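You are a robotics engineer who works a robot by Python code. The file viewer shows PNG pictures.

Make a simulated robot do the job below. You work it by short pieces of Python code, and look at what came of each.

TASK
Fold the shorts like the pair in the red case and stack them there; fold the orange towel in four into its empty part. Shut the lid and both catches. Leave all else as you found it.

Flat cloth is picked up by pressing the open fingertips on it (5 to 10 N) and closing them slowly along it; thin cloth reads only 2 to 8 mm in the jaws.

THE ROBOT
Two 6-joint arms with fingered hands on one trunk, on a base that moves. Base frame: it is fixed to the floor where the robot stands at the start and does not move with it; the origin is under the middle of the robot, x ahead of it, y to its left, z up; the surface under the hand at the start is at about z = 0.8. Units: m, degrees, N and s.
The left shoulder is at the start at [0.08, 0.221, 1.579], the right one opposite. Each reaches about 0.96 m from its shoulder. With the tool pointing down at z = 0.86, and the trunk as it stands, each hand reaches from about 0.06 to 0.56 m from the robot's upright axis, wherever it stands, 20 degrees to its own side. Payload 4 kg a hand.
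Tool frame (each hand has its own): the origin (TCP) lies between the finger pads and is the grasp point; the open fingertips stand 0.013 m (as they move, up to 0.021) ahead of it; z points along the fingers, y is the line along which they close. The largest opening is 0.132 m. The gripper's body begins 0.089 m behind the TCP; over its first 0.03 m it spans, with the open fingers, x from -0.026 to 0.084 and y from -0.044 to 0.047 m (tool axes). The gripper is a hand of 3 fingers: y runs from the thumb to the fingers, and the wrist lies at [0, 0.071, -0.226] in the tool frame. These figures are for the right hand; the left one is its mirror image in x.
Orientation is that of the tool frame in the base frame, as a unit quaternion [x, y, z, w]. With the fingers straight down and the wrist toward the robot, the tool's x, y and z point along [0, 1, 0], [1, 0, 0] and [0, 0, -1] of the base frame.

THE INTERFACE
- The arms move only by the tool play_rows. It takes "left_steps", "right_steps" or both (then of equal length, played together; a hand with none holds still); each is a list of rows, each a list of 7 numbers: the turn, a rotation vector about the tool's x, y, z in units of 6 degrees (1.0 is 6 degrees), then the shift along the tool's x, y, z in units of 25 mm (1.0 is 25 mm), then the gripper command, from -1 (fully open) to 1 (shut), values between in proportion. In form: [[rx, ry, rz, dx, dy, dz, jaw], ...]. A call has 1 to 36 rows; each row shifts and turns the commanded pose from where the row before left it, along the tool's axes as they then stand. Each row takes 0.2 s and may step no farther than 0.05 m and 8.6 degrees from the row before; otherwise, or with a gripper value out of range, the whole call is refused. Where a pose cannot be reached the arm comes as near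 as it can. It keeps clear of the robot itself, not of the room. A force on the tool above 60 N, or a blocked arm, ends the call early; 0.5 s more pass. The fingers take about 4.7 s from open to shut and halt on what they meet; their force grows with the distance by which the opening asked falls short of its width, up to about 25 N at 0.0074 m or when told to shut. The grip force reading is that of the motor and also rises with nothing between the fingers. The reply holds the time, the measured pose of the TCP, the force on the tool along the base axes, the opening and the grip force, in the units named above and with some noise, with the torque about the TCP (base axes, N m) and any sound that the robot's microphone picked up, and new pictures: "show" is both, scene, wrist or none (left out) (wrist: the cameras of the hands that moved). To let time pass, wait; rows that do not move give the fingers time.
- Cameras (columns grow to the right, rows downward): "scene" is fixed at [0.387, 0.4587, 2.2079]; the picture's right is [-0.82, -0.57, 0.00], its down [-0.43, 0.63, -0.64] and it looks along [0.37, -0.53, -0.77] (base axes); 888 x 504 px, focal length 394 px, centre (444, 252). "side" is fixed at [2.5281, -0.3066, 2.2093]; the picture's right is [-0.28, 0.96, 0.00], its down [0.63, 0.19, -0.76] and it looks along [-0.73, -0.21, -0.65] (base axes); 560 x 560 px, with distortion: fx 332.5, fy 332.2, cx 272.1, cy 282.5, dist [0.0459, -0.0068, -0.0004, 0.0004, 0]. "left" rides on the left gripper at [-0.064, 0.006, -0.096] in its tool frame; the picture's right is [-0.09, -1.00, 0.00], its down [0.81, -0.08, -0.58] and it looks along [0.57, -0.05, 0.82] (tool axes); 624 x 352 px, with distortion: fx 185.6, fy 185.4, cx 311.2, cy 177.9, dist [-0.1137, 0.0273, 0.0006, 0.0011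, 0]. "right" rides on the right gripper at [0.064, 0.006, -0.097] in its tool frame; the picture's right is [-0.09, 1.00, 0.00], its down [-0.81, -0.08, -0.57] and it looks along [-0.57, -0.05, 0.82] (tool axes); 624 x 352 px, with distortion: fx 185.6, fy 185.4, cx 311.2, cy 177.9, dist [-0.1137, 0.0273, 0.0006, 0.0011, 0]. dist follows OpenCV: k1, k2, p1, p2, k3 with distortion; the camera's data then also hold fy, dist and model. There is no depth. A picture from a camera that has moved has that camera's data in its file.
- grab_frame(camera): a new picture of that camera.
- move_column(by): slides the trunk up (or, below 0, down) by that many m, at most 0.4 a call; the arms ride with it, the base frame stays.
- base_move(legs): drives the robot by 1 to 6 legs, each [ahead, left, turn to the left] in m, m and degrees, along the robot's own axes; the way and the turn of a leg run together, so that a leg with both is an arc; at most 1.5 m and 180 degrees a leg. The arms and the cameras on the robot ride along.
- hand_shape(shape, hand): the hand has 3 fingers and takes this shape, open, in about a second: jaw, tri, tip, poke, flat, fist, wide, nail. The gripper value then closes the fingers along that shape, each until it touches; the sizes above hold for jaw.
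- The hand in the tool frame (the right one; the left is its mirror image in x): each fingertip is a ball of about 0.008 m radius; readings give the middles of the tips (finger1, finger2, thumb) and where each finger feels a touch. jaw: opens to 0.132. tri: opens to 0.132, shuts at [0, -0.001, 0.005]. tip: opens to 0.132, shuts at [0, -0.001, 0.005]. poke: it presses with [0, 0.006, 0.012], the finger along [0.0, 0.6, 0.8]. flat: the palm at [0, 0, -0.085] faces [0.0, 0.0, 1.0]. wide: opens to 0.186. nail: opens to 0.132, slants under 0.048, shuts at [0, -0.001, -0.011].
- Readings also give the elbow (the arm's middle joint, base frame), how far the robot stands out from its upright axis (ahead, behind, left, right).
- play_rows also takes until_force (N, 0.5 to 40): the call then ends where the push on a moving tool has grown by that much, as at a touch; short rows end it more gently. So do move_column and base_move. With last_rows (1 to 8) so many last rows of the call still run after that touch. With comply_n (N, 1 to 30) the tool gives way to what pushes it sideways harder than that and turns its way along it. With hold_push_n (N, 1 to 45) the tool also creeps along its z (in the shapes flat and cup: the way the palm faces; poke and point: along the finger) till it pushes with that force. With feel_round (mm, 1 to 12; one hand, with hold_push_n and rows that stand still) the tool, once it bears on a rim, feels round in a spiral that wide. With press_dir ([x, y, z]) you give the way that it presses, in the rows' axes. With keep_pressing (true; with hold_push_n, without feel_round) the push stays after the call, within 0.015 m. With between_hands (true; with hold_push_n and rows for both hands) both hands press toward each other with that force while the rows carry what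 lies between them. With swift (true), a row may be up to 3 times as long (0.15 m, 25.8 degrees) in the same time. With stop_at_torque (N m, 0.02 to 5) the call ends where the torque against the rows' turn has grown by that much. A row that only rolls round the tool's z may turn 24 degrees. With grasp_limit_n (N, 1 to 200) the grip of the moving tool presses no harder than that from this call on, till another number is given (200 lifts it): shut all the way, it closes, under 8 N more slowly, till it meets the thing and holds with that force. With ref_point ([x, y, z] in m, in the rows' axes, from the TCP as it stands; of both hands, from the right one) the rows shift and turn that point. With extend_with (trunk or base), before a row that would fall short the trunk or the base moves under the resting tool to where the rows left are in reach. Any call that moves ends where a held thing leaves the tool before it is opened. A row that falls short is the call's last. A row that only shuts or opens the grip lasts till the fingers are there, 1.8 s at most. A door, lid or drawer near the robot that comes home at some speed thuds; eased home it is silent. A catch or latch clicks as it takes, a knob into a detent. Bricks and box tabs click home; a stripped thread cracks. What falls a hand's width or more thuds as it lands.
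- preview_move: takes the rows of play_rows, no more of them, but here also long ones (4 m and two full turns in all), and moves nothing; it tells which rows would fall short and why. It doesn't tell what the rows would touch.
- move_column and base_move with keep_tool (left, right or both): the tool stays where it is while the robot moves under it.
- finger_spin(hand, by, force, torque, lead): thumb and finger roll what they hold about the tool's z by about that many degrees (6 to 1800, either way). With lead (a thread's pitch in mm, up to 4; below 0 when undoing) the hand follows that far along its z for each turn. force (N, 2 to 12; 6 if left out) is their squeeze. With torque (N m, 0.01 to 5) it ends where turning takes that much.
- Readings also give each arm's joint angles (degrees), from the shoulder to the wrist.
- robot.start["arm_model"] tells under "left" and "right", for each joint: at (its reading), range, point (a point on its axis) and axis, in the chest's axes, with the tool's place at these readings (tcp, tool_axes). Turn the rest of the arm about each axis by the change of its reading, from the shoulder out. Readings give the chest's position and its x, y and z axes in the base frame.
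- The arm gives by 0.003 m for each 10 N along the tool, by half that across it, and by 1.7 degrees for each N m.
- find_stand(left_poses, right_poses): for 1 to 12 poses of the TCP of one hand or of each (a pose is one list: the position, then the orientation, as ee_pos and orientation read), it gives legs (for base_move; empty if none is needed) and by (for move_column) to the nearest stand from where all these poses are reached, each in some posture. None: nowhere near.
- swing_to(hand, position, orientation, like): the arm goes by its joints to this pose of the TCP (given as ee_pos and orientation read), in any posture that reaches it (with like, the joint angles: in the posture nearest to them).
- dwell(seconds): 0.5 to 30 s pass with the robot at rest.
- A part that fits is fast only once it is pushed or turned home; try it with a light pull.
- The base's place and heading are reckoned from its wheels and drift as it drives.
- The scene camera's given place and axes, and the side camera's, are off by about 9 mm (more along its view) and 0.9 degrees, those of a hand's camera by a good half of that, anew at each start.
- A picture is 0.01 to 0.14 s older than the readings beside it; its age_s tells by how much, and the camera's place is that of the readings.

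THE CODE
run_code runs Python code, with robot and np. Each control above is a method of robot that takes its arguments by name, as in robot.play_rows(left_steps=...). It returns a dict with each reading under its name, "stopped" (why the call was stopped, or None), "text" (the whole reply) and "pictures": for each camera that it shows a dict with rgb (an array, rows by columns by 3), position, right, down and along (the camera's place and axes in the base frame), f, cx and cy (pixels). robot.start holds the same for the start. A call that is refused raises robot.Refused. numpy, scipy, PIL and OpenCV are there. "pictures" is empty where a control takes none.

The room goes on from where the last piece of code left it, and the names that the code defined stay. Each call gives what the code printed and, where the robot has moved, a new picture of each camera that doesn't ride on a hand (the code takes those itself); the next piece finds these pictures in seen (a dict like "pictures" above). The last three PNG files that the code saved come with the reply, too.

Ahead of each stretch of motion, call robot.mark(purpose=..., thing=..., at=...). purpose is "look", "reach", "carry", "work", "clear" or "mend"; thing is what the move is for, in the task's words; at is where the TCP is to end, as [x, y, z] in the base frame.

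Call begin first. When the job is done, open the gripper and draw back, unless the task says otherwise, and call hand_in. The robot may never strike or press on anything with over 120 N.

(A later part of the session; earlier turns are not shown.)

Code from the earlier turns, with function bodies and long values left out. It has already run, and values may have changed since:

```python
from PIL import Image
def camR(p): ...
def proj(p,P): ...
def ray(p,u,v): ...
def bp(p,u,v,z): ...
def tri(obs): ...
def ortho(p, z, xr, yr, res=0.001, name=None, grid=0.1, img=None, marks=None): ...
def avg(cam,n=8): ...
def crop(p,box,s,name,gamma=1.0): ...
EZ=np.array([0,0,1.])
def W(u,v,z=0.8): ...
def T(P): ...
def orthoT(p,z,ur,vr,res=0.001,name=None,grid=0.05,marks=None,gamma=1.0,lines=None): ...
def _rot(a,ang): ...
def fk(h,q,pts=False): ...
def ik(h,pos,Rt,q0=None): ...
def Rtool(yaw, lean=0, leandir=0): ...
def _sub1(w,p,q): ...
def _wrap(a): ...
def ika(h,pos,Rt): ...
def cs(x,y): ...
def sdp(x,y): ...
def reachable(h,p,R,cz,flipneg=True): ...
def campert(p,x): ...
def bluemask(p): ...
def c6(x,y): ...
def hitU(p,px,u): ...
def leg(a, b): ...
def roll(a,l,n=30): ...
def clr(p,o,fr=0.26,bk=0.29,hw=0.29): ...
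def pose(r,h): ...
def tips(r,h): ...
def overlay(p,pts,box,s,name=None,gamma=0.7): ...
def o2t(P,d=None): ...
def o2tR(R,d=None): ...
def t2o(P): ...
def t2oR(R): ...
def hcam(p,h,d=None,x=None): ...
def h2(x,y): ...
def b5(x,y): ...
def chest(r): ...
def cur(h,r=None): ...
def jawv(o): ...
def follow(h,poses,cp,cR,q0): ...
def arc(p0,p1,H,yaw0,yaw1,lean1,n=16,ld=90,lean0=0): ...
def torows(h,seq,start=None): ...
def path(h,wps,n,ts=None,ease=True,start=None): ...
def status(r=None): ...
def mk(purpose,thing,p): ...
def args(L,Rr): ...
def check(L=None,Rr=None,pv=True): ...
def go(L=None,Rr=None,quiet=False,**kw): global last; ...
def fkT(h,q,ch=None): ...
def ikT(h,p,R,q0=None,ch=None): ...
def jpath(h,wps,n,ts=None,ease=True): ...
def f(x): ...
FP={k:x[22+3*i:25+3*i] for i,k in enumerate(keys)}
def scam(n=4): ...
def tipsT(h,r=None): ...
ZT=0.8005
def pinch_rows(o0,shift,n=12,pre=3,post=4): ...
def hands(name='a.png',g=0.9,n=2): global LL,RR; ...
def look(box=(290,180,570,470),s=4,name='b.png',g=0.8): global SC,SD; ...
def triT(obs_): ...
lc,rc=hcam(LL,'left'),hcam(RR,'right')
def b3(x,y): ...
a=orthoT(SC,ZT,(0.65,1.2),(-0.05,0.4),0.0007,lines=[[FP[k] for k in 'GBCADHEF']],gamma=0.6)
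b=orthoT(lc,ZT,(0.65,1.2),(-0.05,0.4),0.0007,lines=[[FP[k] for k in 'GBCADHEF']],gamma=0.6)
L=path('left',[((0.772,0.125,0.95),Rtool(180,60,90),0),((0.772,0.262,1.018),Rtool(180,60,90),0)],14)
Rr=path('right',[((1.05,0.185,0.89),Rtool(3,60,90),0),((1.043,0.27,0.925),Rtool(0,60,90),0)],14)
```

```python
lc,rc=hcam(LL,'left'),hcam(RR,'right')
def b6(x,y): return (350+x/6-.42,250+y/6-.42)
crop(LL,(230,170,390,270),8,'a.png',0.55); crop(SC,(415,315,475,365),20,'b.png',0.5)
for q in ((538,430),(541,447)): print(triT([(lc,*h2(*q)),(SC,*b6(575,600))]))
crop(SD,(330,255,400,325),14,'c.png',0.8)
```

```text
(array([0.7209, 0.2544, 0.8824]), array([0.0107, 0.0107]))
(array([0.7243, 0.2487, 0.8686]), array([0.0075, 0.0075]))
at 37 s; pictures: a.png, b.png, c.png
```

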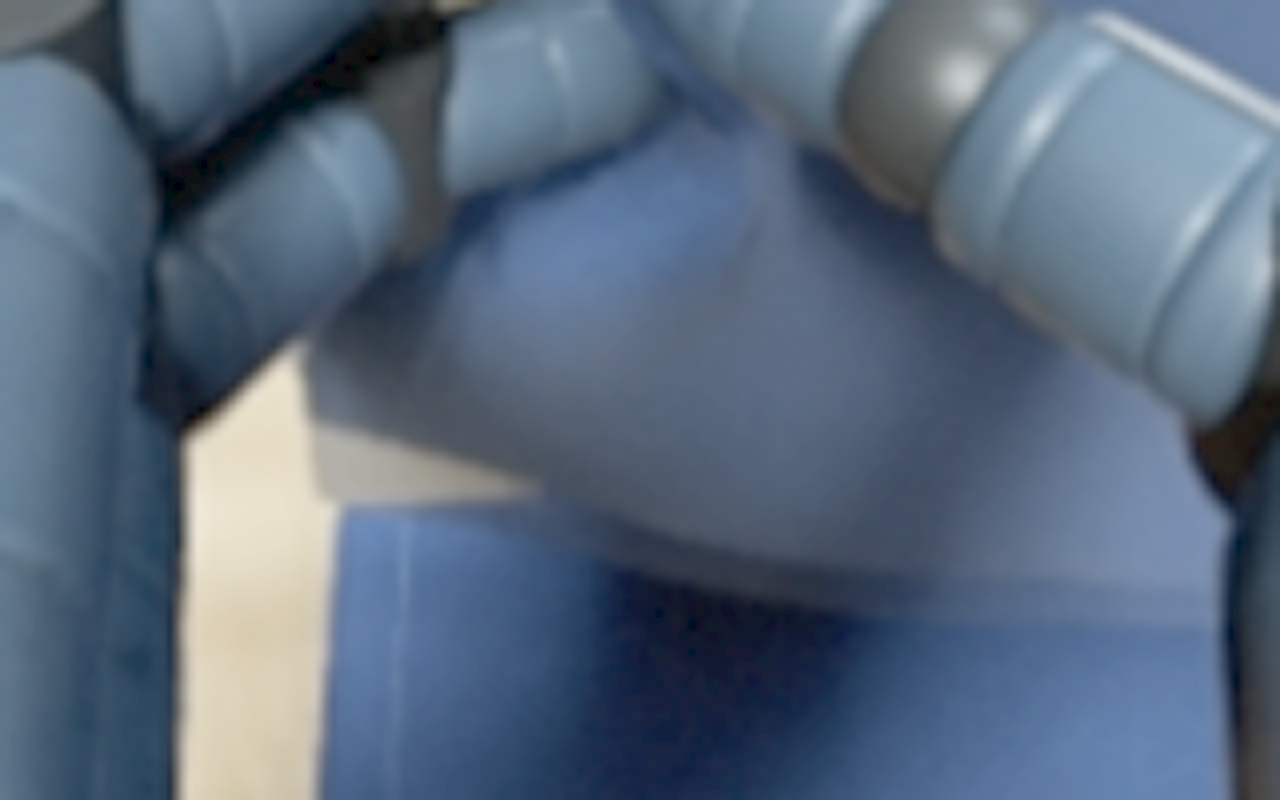

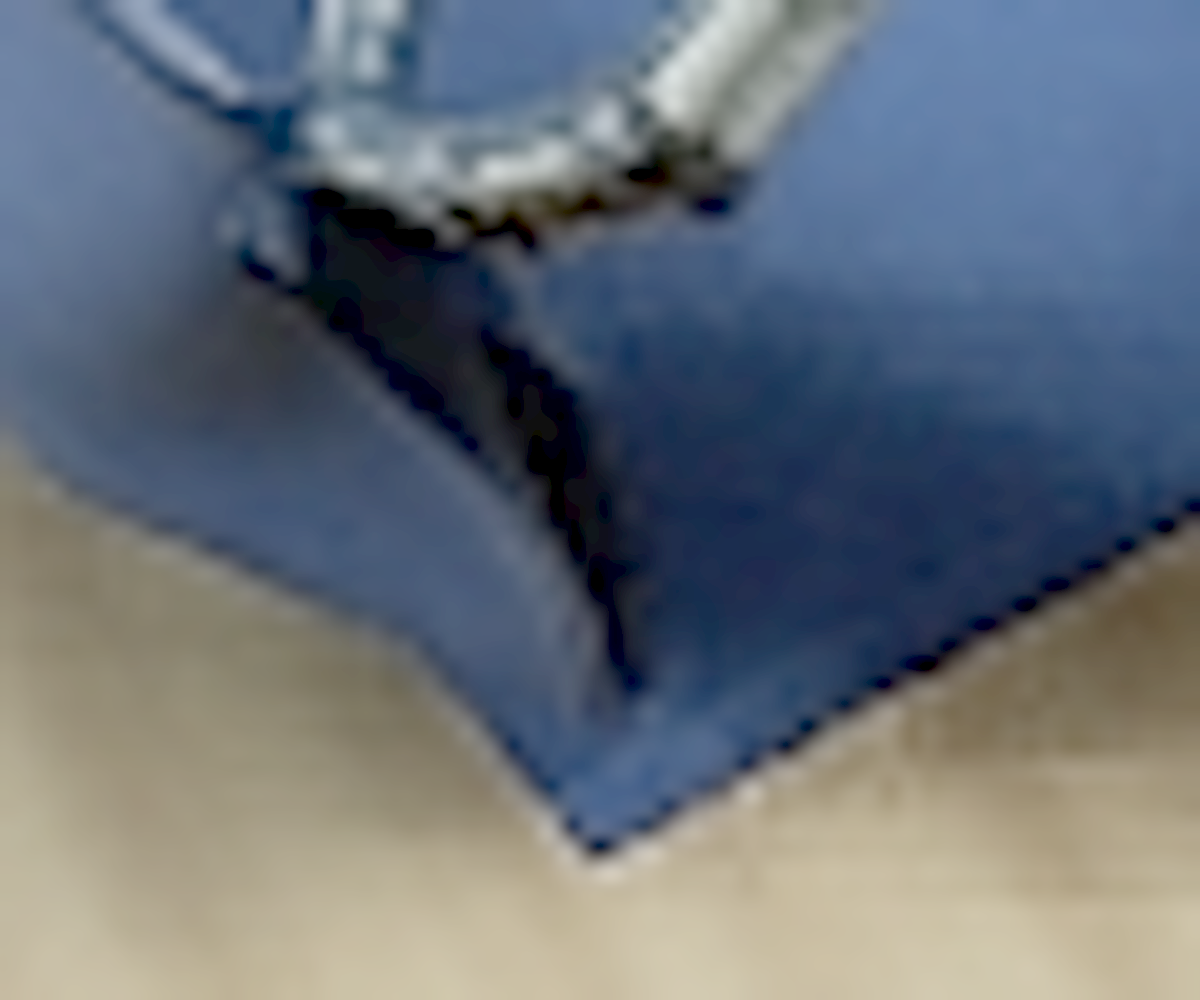

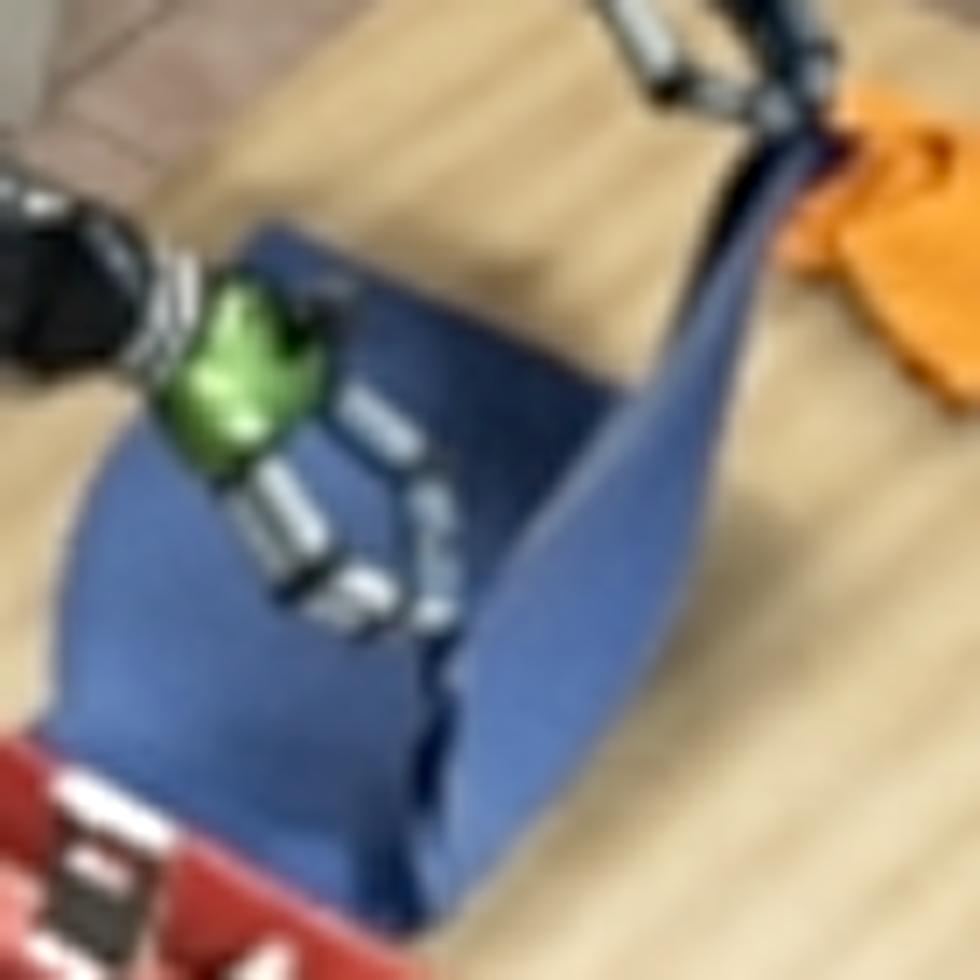

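```python
LL=avg('left',2); RR=avg('right',2); SC=scam(3); lc,rc=hcam(LL,'left'),hcam(RR,'right')
crop(LL,(230,170,390,270),8,'a.png',0.55); crop(SC,(415,315,475,365),20,'b.png',0.5); crop(RR,(0,120,300,300),4,'c.png',0.6)
```

```text
at 38 s; pictures: a.png, b.png, c.png
```

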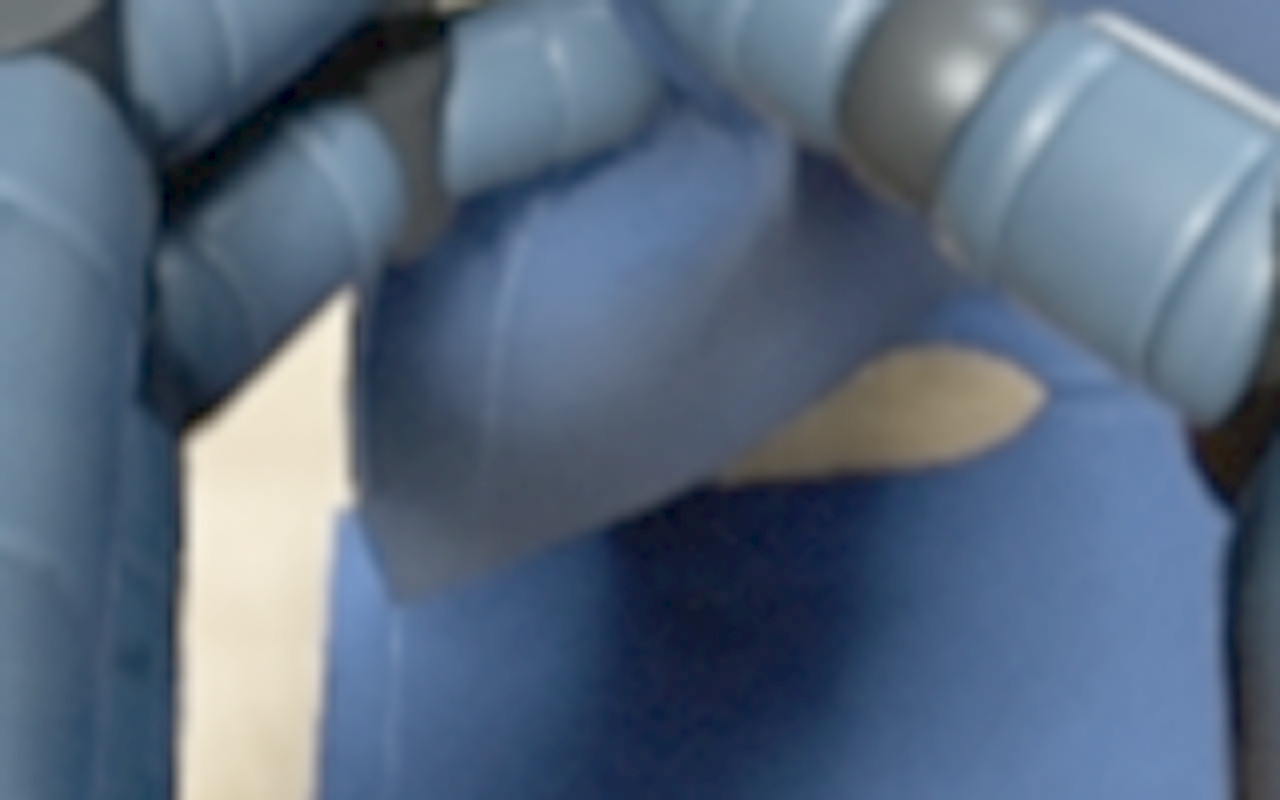

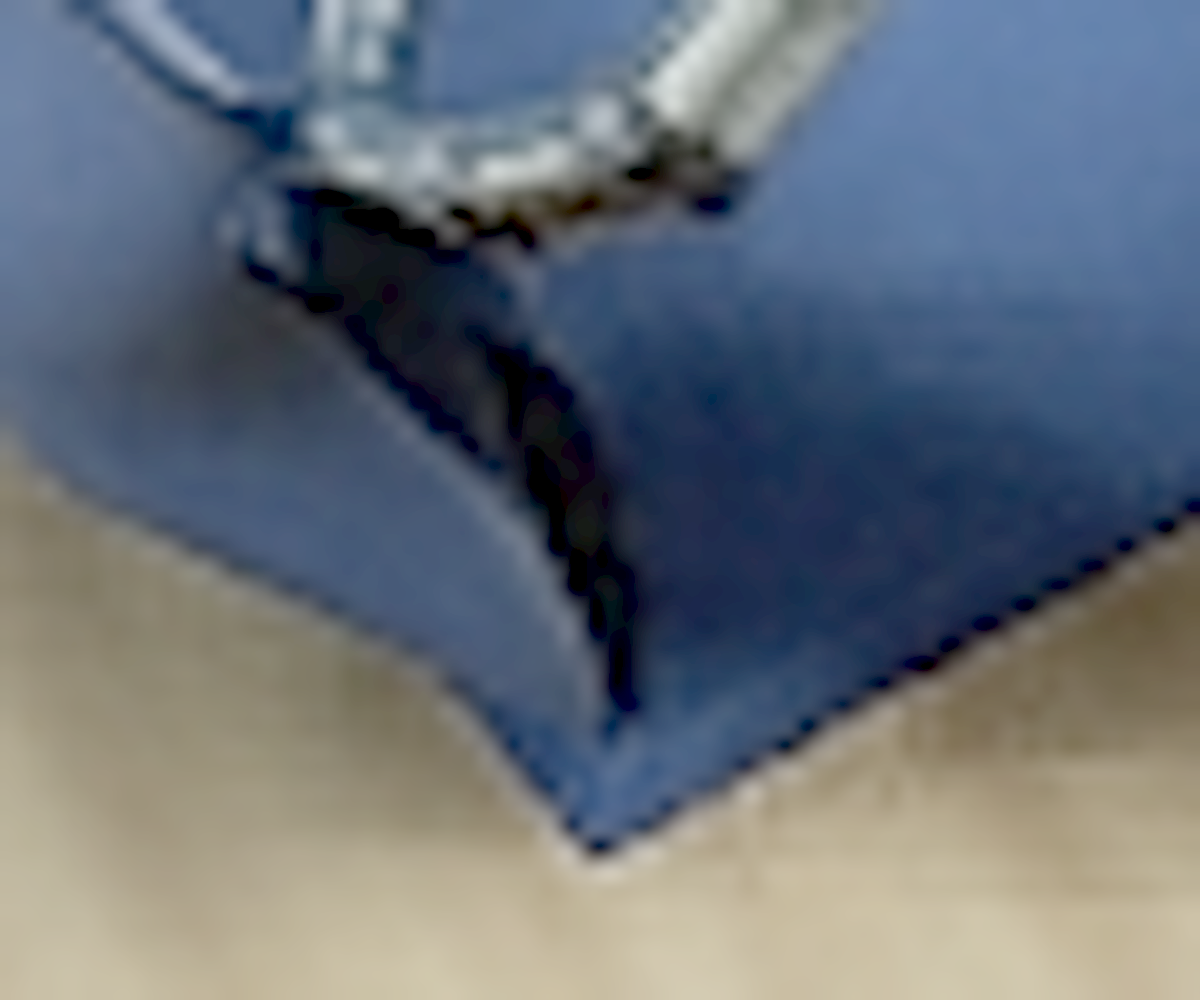

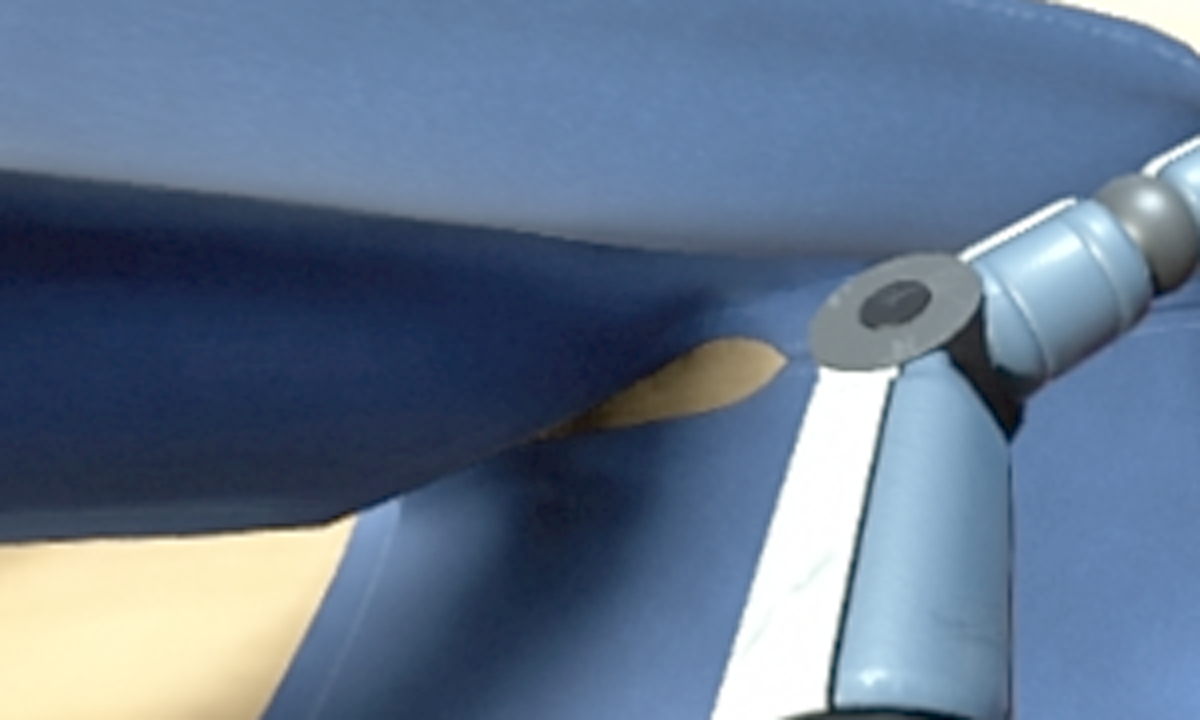

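```python
print(triT([(lc,230+400/8-.44,170+603/8-.44),(rc,330/4-.37,120+523/4-.37),(SC,415+612/20-.47,315+750/20-.47)]))
print('crotch',triT([(lc,230+1048/8-.44,170+397/8-.44),(rc,788/4-.37,120+360/4-.37)]))
print('E',T(bp(lc,230+335/8-.44,170+510/8-.44,ZT+.001)))
```

```text
(array([0.736 , 0.2337, 0.8172]), array([0.0039, 0.0022, 0.0033]))
crotch (array([0.8753, 0.284 , 0.8004]), array([0.0008, 0.0008]))
E [0.72298379 0.25062096 0.8015    ]
at 38 s; pictures: none, as the robot has not moved
```

```python
ts=[0.14,0.42,0.7,1.0]
L=path('left',[((0.768,0.284,0.996),Rtool(180,60,90),0),((0.768,0.218,0.982),Rtool(180,62,90),0),((0.769,0.15,0.925),Rtool(180,66,90),0),((0.770,0.102,0.835),Rtool(180,70,90),0)],24,ts=ts)
Rr=path('right',[((1.044,0.277,0.917),Rtool(0,60,90),0),((1.046,0.238,0.91),Rtool(1,62,90),0),((1.05,0.193,0.88),Rtool(3,64,90),0),((1.055,0.16,0.835),Rtool(6,66,90),0)],24,ts=ts)
print([round(float(np.linalg.norm(a[0]-b[0])),3) for a,b in zip(L,Rr)])
check(L,Rr)
mk('work','the shorts',L[-1][0])
go(L,Rr); look((350,250,520,380),6); hands()
orthoT(SC,ZT+0.005,(0.65,1.2),(-0.05,0.4),0.0007,'c.png',gamma=0.6)
```

```text
[0.287, 0.287, 0.287, 0.287, 0.287, 0.287, 0.287, 0.287, 0.287, 0.288, 0.288, 0.288, 0.288, 0.288, 0.288, 0.288, 0.288, 0.288, 0.289, 0.289, 0.289, 0.29, 0.29, 0.291]
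left margin [34, 36, 37, 39, 39, 39, 39, 37, 36, 35, 35, 36, 36, 35, 34, 33, 33, 33, 33, 33, 34, 35, 35, 36] maxstep mm 18 deg 0.8 dq 6.0 qend [  4. -30.   0.  81. 106. -47. -26.]
right margin [50, 50, 51, 51, 51, 50, 50, 48, 47, 46, 45, 44, 43, 42, 41, 41, 40, 40, 40, 40, 40, 40, 40, 40] maxstep mm 11 deg 0.6 dq 4.0 qend [ -8. -26.   0.  84.  99. -32. -13.]
every row is in reach
t=43.6 stopped=None
left T[0.7703 0.1024 0.835 ] y[-1. -0.  0.] z[-0.    0.94 -0.34] F[-0.4  0.7  0.6] open 0.0095 gf 25.1 q[2.6, -30.5, 0.0, 81.7, 107.4, -46.5, -26.5]
right T[1.055  0.1602 0.8356] y[0.99 0.04 0.1 ] z[ 0.    0.92 -0.4 ] F[-1.5  2.  -0.9] open 0.0080 gf 24.7 q[-8.0, -26.0, 0.0, 84.3, 100.0, -31.5, -14.3]
left joints allow a turn about the tool's z of: [290.0, -40.0]
right joints allow a turn about the tool's z of: [40.0, -280.0]
at 44 s; pictures: scene, side, b.png, a.png, c.png
```

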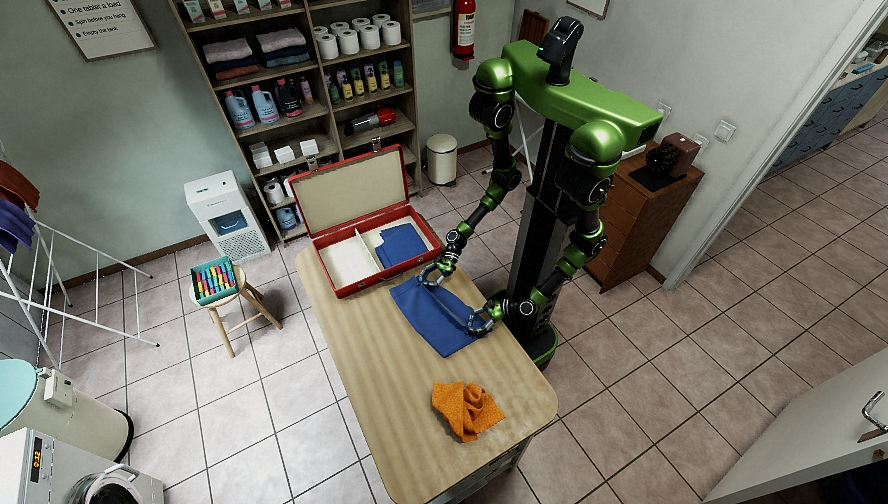

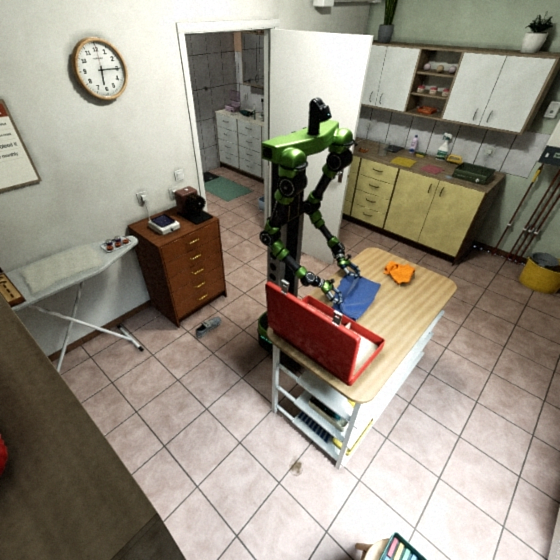

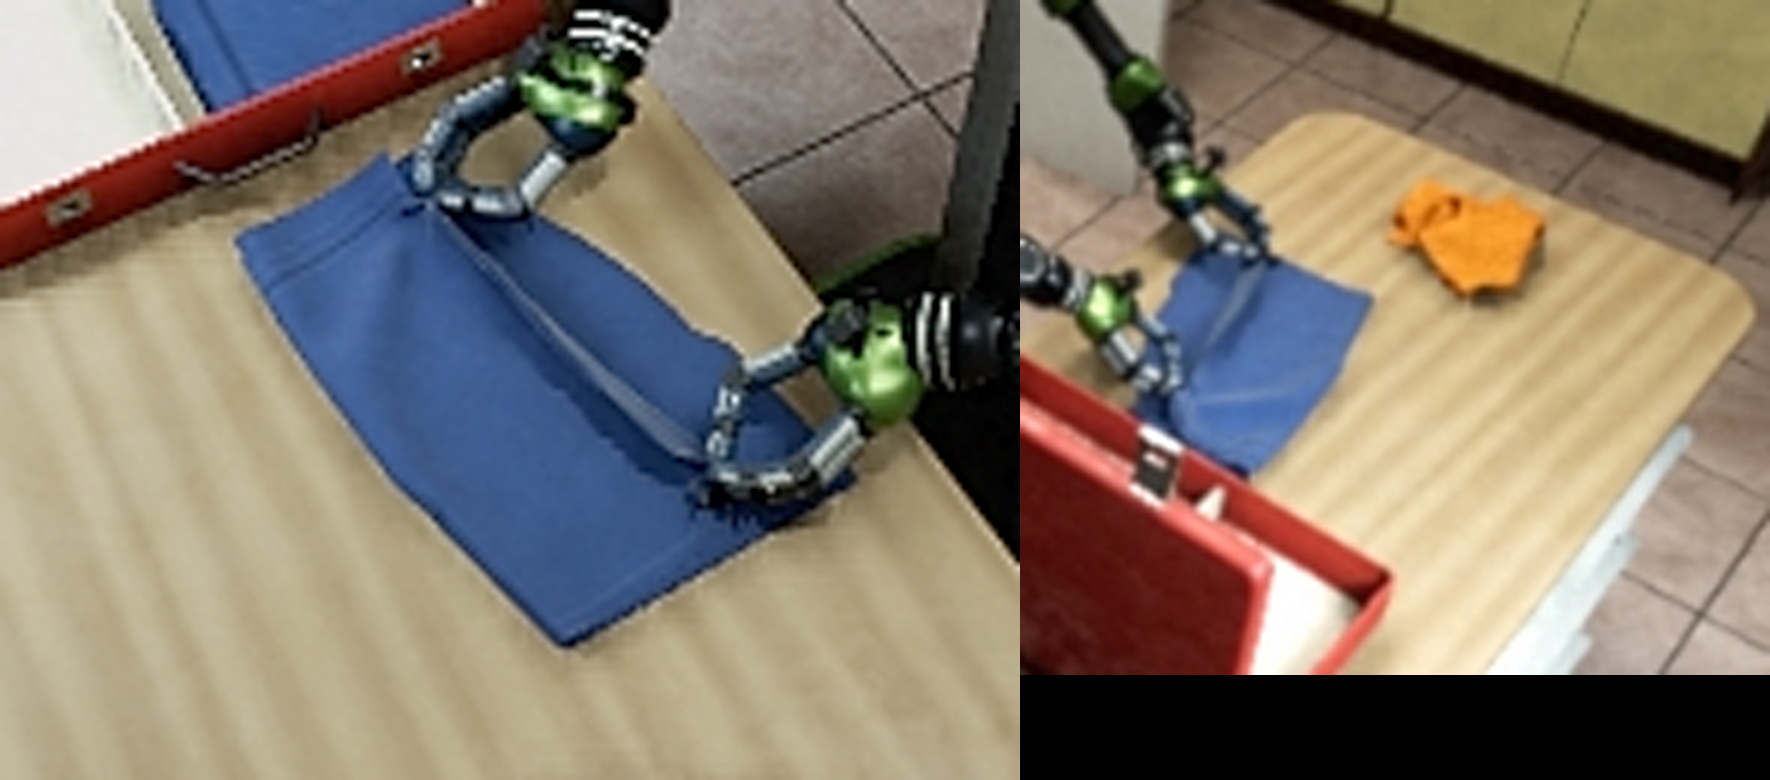

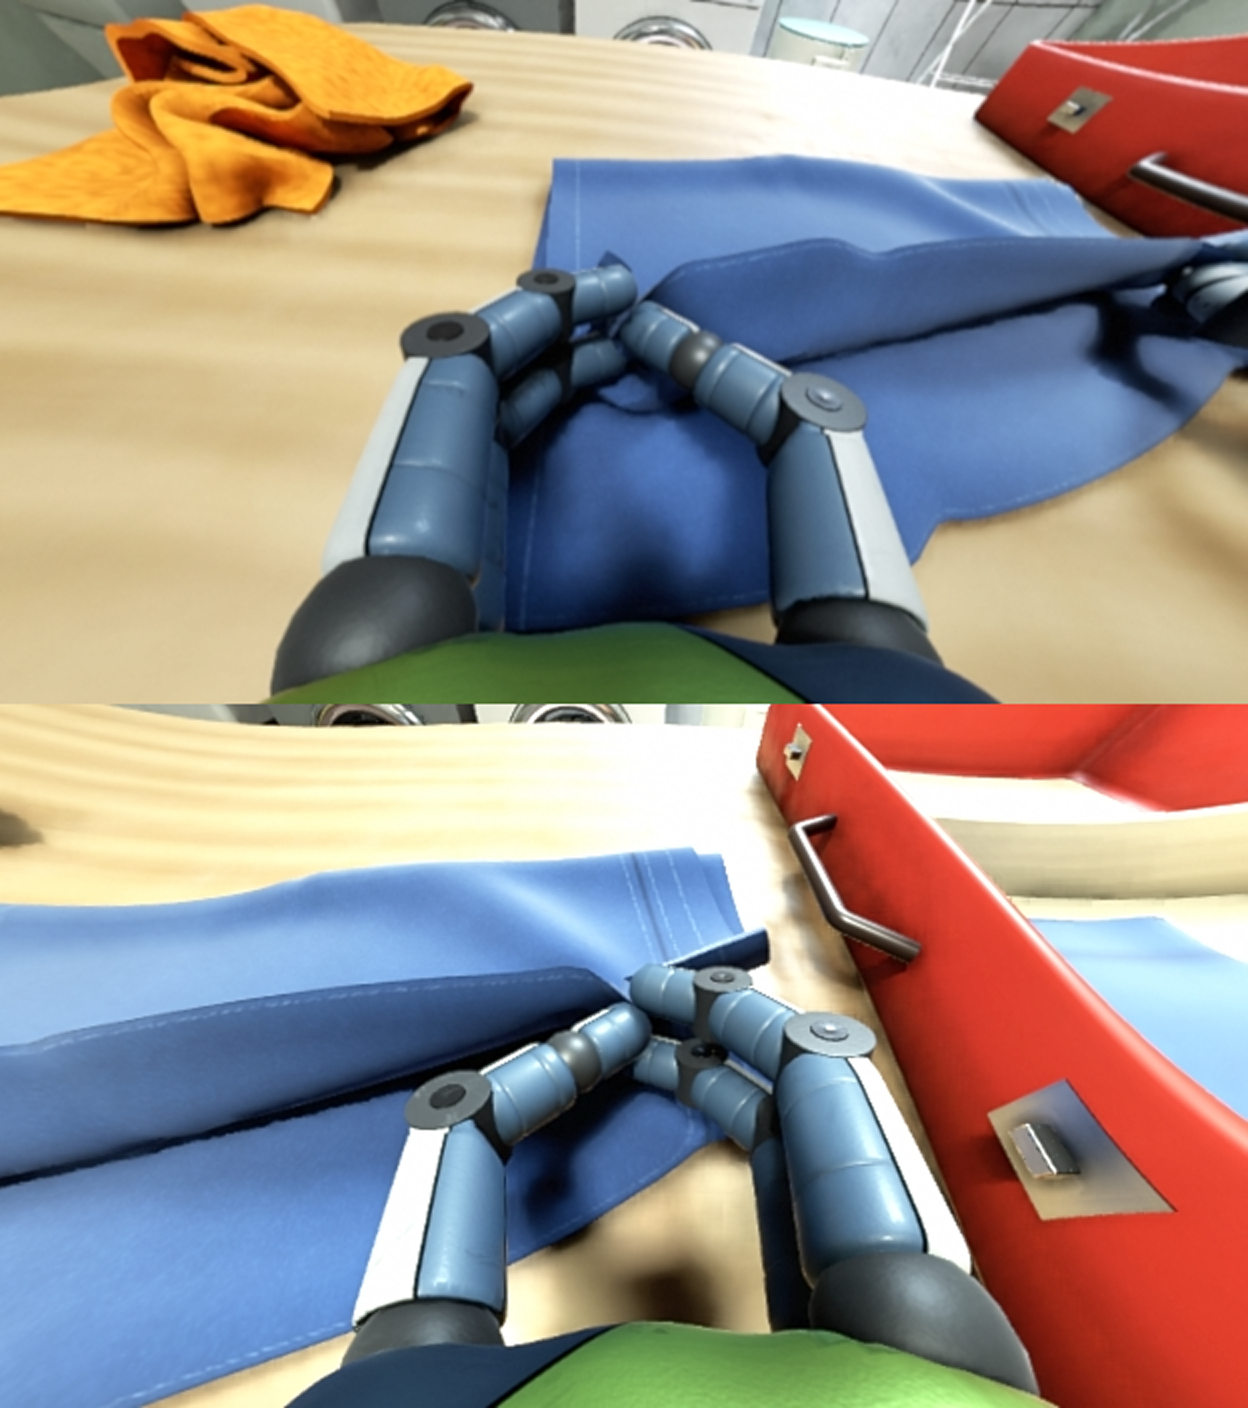

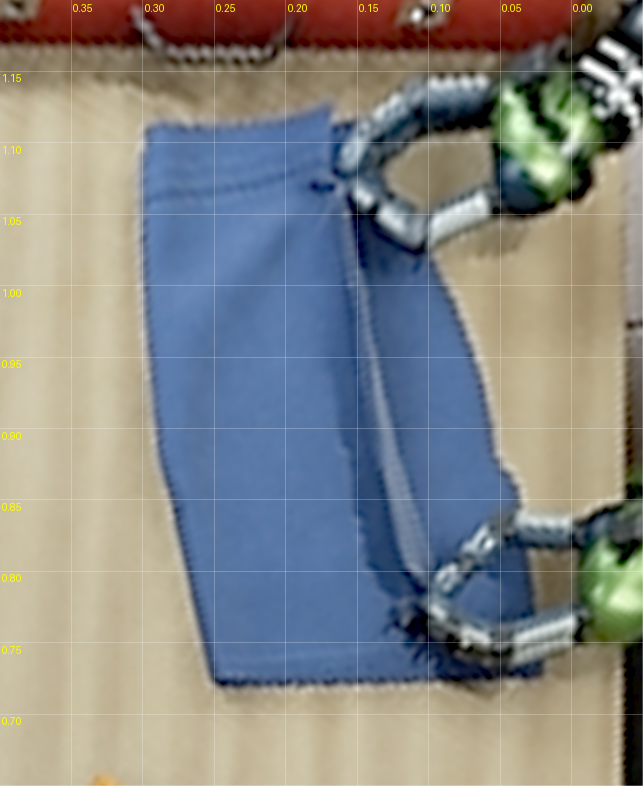

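```python
ts=[0.25,0.55,1.0]
L=path('left',[((0.769,0.08,0.828),Rtool(180,70,90),0),((0.769,0.066,0.828),Rtool(180,70,90),0.035),((0.772,0.015,0.875),Rtool(180,52,90),0.06)],16,ts=ts,ease=False)
Rr=path('right',[((1.056,0.146,0.828),Rtool(6,66,90),0),((1.056,0.136,0.828),Rtool(6,66,90),0.035),((1.045,0.065,0.88),Rtool(3,52,90),0.06)],16,ts=ts,ease=False)
def nosmall(s): return [(p,R,(0 if o<0.011 else o)) for p,R,o in s]
L,Rr=nosmall(L),nosmall(Rr)
check(L,Rr)
mk('clear','the shorts',L[-1][0])
go(L,Rr); look((350,250,520,380),6); hands()
orthoT(SC,ZT+0.005,(0.65,1.2),(-0.05,0.4),0.0007,'c.png',gamma=0.6)
```

```text
left margin [35, 35, 35, 34, 34, 34, 33, 33, 33, 31, 29, 28, 26, 24, 22, 20] maxstep mm 14 deg 2.5 dq 6.0 qend [  8. -46.   0. 107.  76. -49.  12.]
right margin [40, 40, 40, 39, 39, 39, 39, 38, 38, 37, 36, 34, 32, 30, 27, 25] maxstep mm 18 deg 2.0 dq 10.0 qend [-22. -41.   0. 108.  67. -22.  37.]
every row is in reach
t=47.7 stopped=None
left T[0.7717 0.0146 0.8747] y[-1. -0. -0.] z[-0.    0.79 -0.61] F[-1.6  1.  -0.4] open 0.0592 gf 0.1 q[7.7, -46.7, 0.0, 107.4, 77.0, -48.6, 10.9]
right T[1.0453 0.0648 0.8802] y[1.   0.04 0.03] z[-0.01  0.79 -0.62] F[-1.1  1.5 -1.3] open 0.0592 gf 0.1 q[-20.3, -41.5, 0.0, 108.0, 69.8, -24.4, 33.4]
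left joints allow a turn about the tool's z of: [310.0, -20.0]
right joints allow a turn about the tool's z of: [10.0, -320.0]
at 48 s; pictures: scene, side, b.png, a.png, c.png
```

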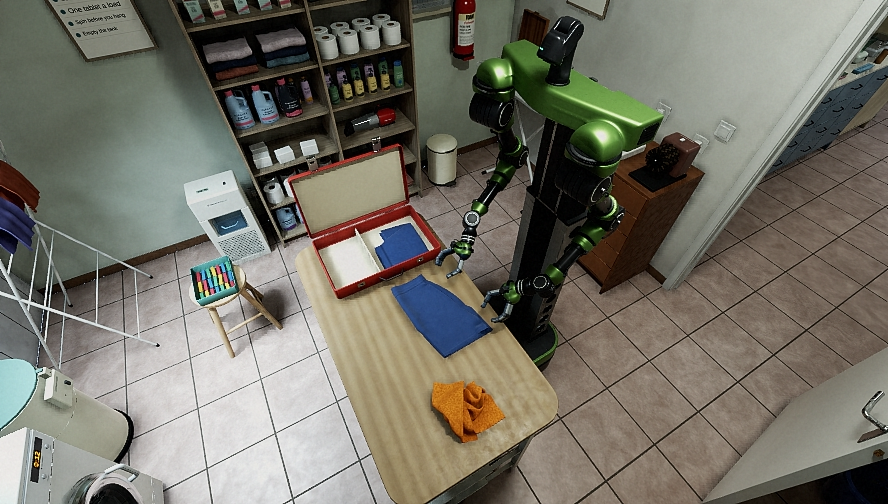

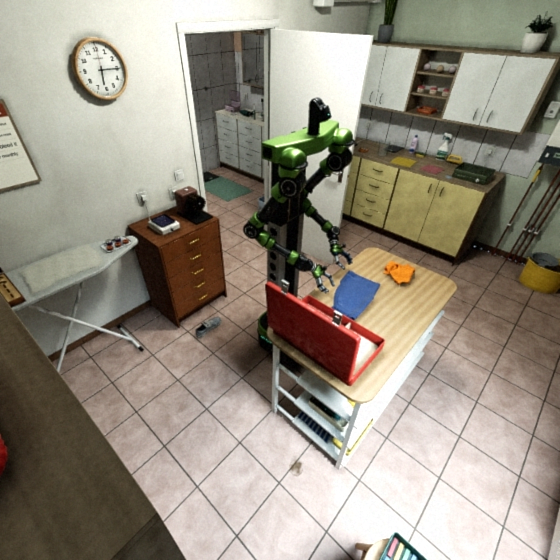

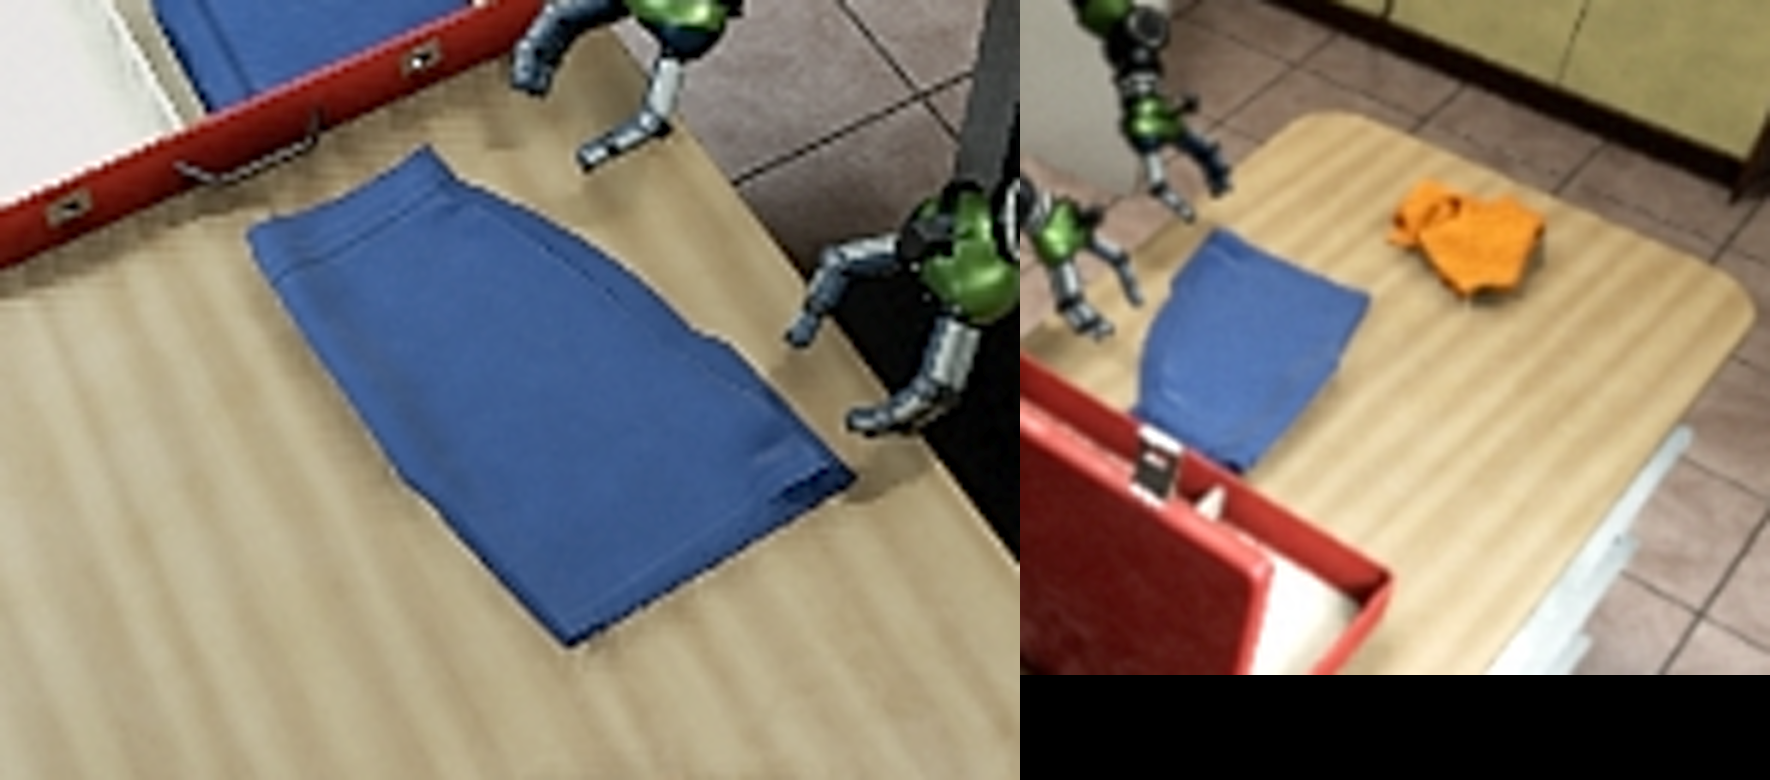

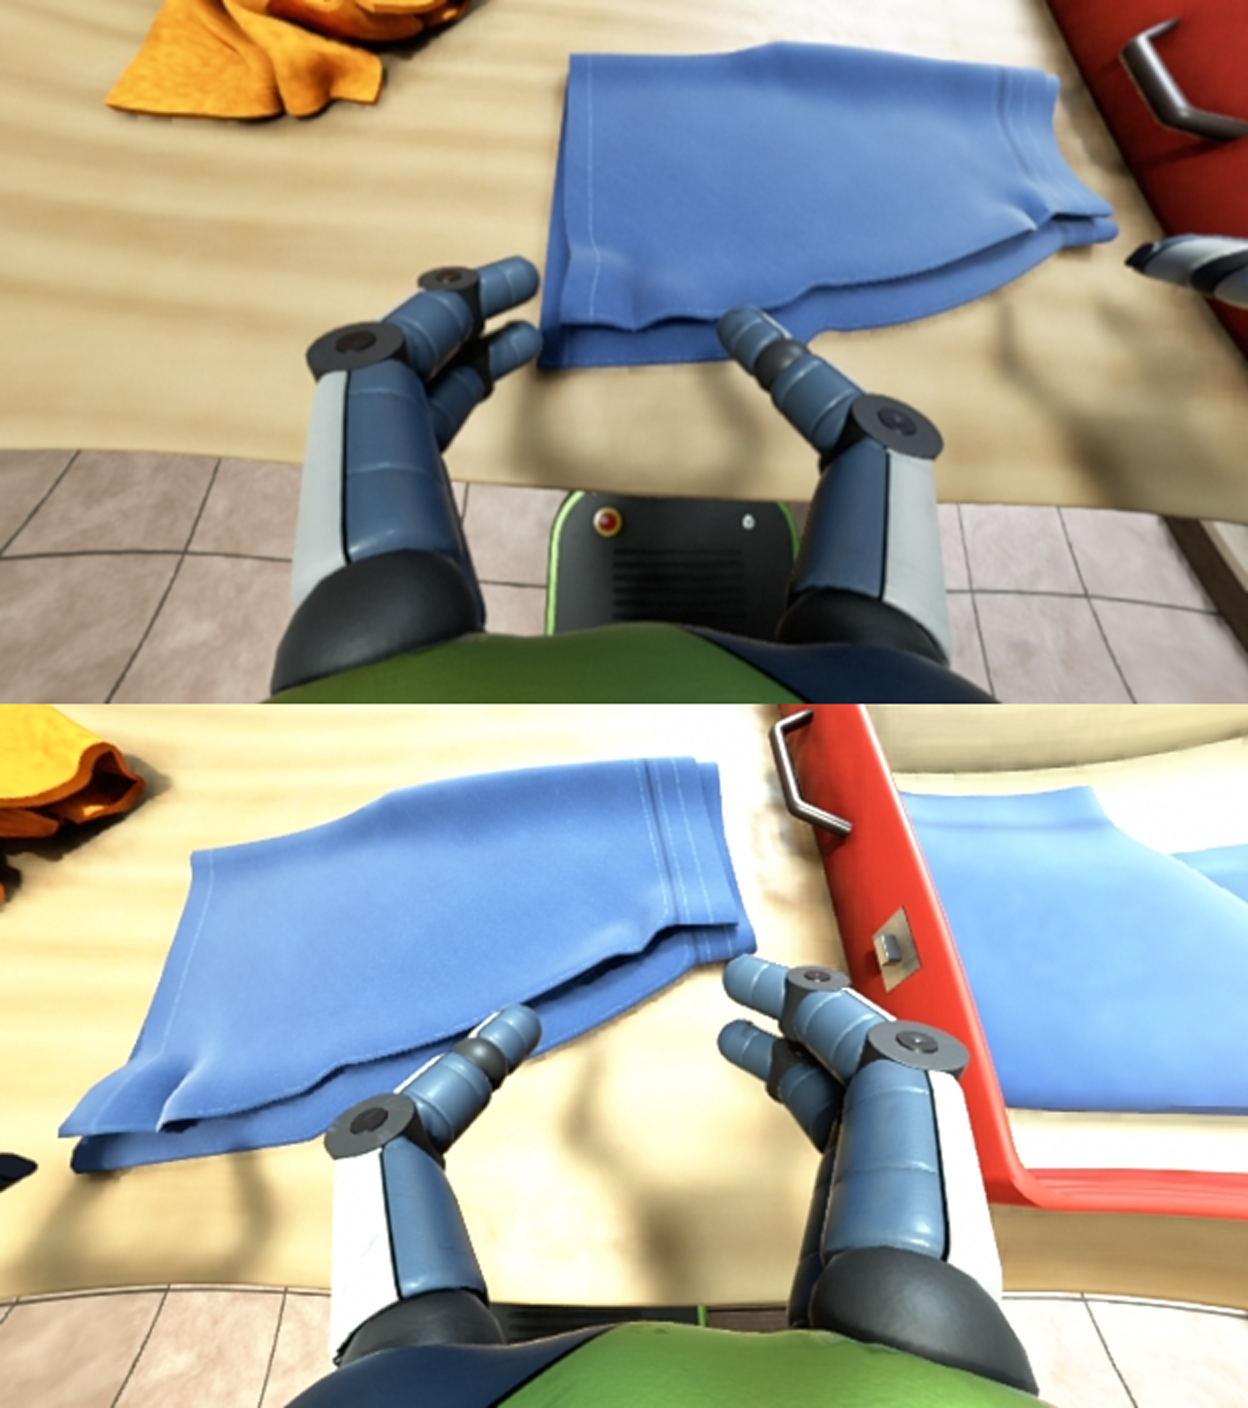

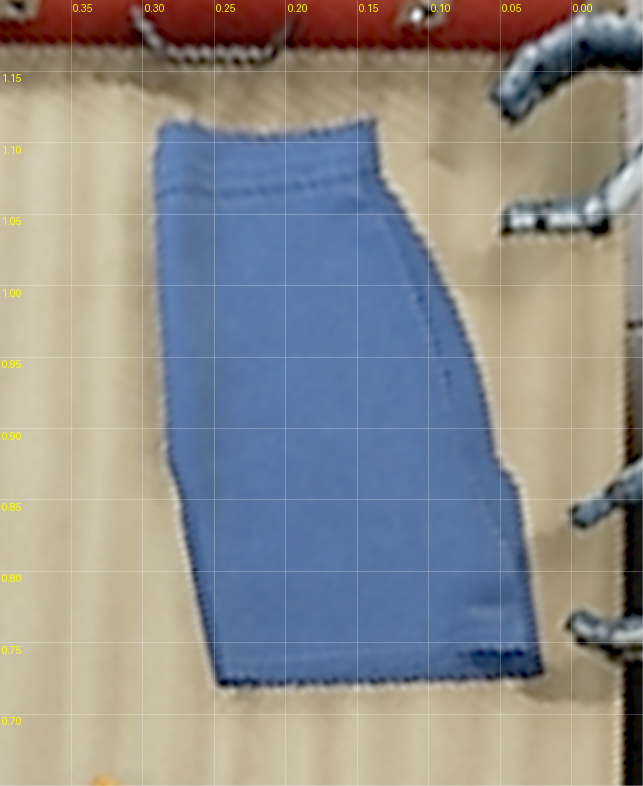

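```python
lc,rc=hcam(LL,'left'),hcam(RR,'right'); Lf1,Rf1,SCf1=lc,rc,SC
for nm,a,b in (('top hem outer',(560,322),(58,1136)),('bot hem outer',(537,368),(72,1172)),('top waist',(1113,215),(738,923)),('top inner hem',(569,54),(191,851)),('crotch top',(778,42),(392,792)),('top notch',(806,289),(338,1067)),('band fold',(1047,72),(695,758))):
    print(nm,triT([(lc,*h2(*a)),(rc,*h2(*b))]))
def segd(a,b,c,d):
    t=np.linspace(0,1,15)[:,None]; A=a+(b-a)*t; B=c+(d-c)*t
    return np.linalg.norm(A[:,None]-B[None],axis=2).min()
def caps(h,q,ch):
    cp,cR=ch; p,R,P=fk(h,q,True); P=[cp+cR@x for x in P]; p=cp+cR@p; R=cR@R
    ax6=np.cross(P[5]-P[4],P[6]-P[5]); ax6=ax6/max(np.linalg.norm(ax6),1e-6); sg=1 if h=='right' else -1
    return [(P[1],P[3],0.06),(P[3],P[4],0.055),(P[4],P[5],0.042),(P[5]-0.025*ax6,P[5]+0.025*ax6,0.048),(P[5],p+R@[0,0,-0.125],0.04),(p+R@[0,0.025,-0.11],p+R@[0,0.025,-0.03],0.028),(p+R@[0,-0.025,-0.11],p+R@[0,-0.025,-0.03],0.025),(p+R@[sg*0.03,0,-0.12],p+R@[sg*0.066,0.006,-0.1],0.018)]
def armgap(ql,qr,ch):
    return min(segd(a,b,c,d)-r-s for a,b,r in caps('left',ql,ch) for c,d,s in caps('right',qr,ch))
def mkch(u,v,hd,z): return np.array([u,v,z]),_rot(EZ,np.radians(hd))
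def best(h,p,R,ch,q0=None):
    cp,cR=ch; s=[a for a in ika(h,cR.T@(np.asarray(p)-cp),cR.T@R) if a[0][5]<0]
    return max(s,key=lambda a:a[1]) if s else (None,-99)
for st in ((0.929,-0.263,91),(0.8,-0.263,91),(0.7,-0.22,60),(0.78,-0.24,70)):
  ch=mkch(*st,1.4986)
  for yl,yr,ll,lr in ((0,0,0,0),(0,0,-10,12),(180,0,0,0),(0,0,-5,20)):
    ql,ml=best('left',(0.89,0.258,0.815),Rtool(yl,ll,90),ch); qr,mr=best('right',(0.89,0.10,0.815),Rtool(yr,lr,90),ch)
    if ql is None or qr is None: print(st,yl,yr,'no');continue
    print(st,(yl,yr,ll,lr),round(ml),round(mr),round(armgap(ql,qr,ch),3),ql.round(),qr.round())
```

```text
top hem outer (array([0.7428, 0.0417, 0.8192]), array([0.0012, 0.0012]))
bot hem outer (array([0.732 , 0.0229, 0.8039]), array([0.0015, 0.0015]))
top waist (array([1.1035, 0.1531, 0.8174]), array([0.0009, 0.0009]))
top inner hem (array([0.7235, 0.2475, 0.8118]), array([0.0007, 0.0007]))
crotch top (array([0.8765, 0.2835, 0.8158]), array([0.0004, 0.0004]))
top notch (array([0.8776, 0.0806, 0.8025]), array([0.0007, 0.0007]))
band fold (array([1.091 , 0.2821, 0.8237]), array([0.0007, 0.0007]))
(0.929, -0.263, 91) (0, 0, 0, 0) 21 52 -0.016 [-30.  26.   0.  46. -34. -94. -56.] [-33.  -5.   0.  88.  37. -63. 112.]
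(0.929, -0.263, 91) (0, 0, -10, 12) 21 55 0.031 [-28.  39.   0.  23. -31. -91. -59.] [-38. -11.   0.  92.  31. -51. 111.]
(0.929, -0.263, 91) (180, 0, 0, 0) 43 52 0.038 [-15.  15.   0.  63.  41. -72.  93.] [-33.  -5.   0.  88.  37. -63. 112.]
(0.929, -0.263, 91) (0, 0, -5, 20) 21 52 0.038 [-29.  31.   0.  38. -32. -94. -58.] [-42. -14.   0.  93.  26. -42. 111.]
(0.8, -0.263, 91) 0 0 no
(0.8, -0.263, 91) 0 0 no
(0.8, -0.263, 91) (180, 0, 0, 0) 46 39 0.038 [-29.  25.   0.  48.  41. -59. 101.] [-11. -13.   0.  95.  40. -76.  94.]
(0.8, -0.263, 91) 0 0 no
(0.7, -0.22, 60) (0, 0, 0, 0) 9 28 -0.01 [ -24.   25.    0.   47.  -23. -106.  -36.] [-25.  -1.   0.  83.  40. -87.  82.]
(0.7, -0.22, 60) (0, 0, -10, 12) 11 37 0.031 [ -20.   33.    0.   34.  -18. -104.  -42.] [-25.  -8.   0.  90.  42. -78.  73.]
(0.7, -0.22, 60) (180, 0, 0, 0) 53 28 0.038 [-12.   5.   0.  76.  35. -57. 119.] [-25.  -1.   0.  83.  40. -87.  82.]
(0.7, -0.22, 60) (0, 0, -5, 20) 10 43 0.038 [ -22.   29.    0.   42.  -21. -105.  -39.] [-24. -12.   0.  92.  45. -72.  65.]
(0.78, -0.24, 70) (0, 0, 0, 0) 12 36 -0.01 [ -26.   24.    0.   50.  -27. -103.  -44.] [-29.  -4.   0.  86.  40. -79.  92.]
(0.78, -0.24, 70) (0, 0, -10, 12) 13 47 0.031 [ -23.   31.    0.   37.  -23. -102.  -49.] [-30. -11.   0.  92.  41. -68.  85.]
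(0.78, -0.24, 70) (180, 0, 0, 0) 52 36 0.038 [-12.   7.   0.  74.  38. -63. 110.] [-29.  -4.   0.  86.  40. -79.  92.]
(0.78, -0.24, 70) (0, 0, -5, 20) 12 51 0.038 [ -24.   27.    0.   45.  -25. -103.  -46.] [-31. -15.   0.  94.  42. -59.  78.]
at 48 s; pictures: none, as the robot has not moved
```

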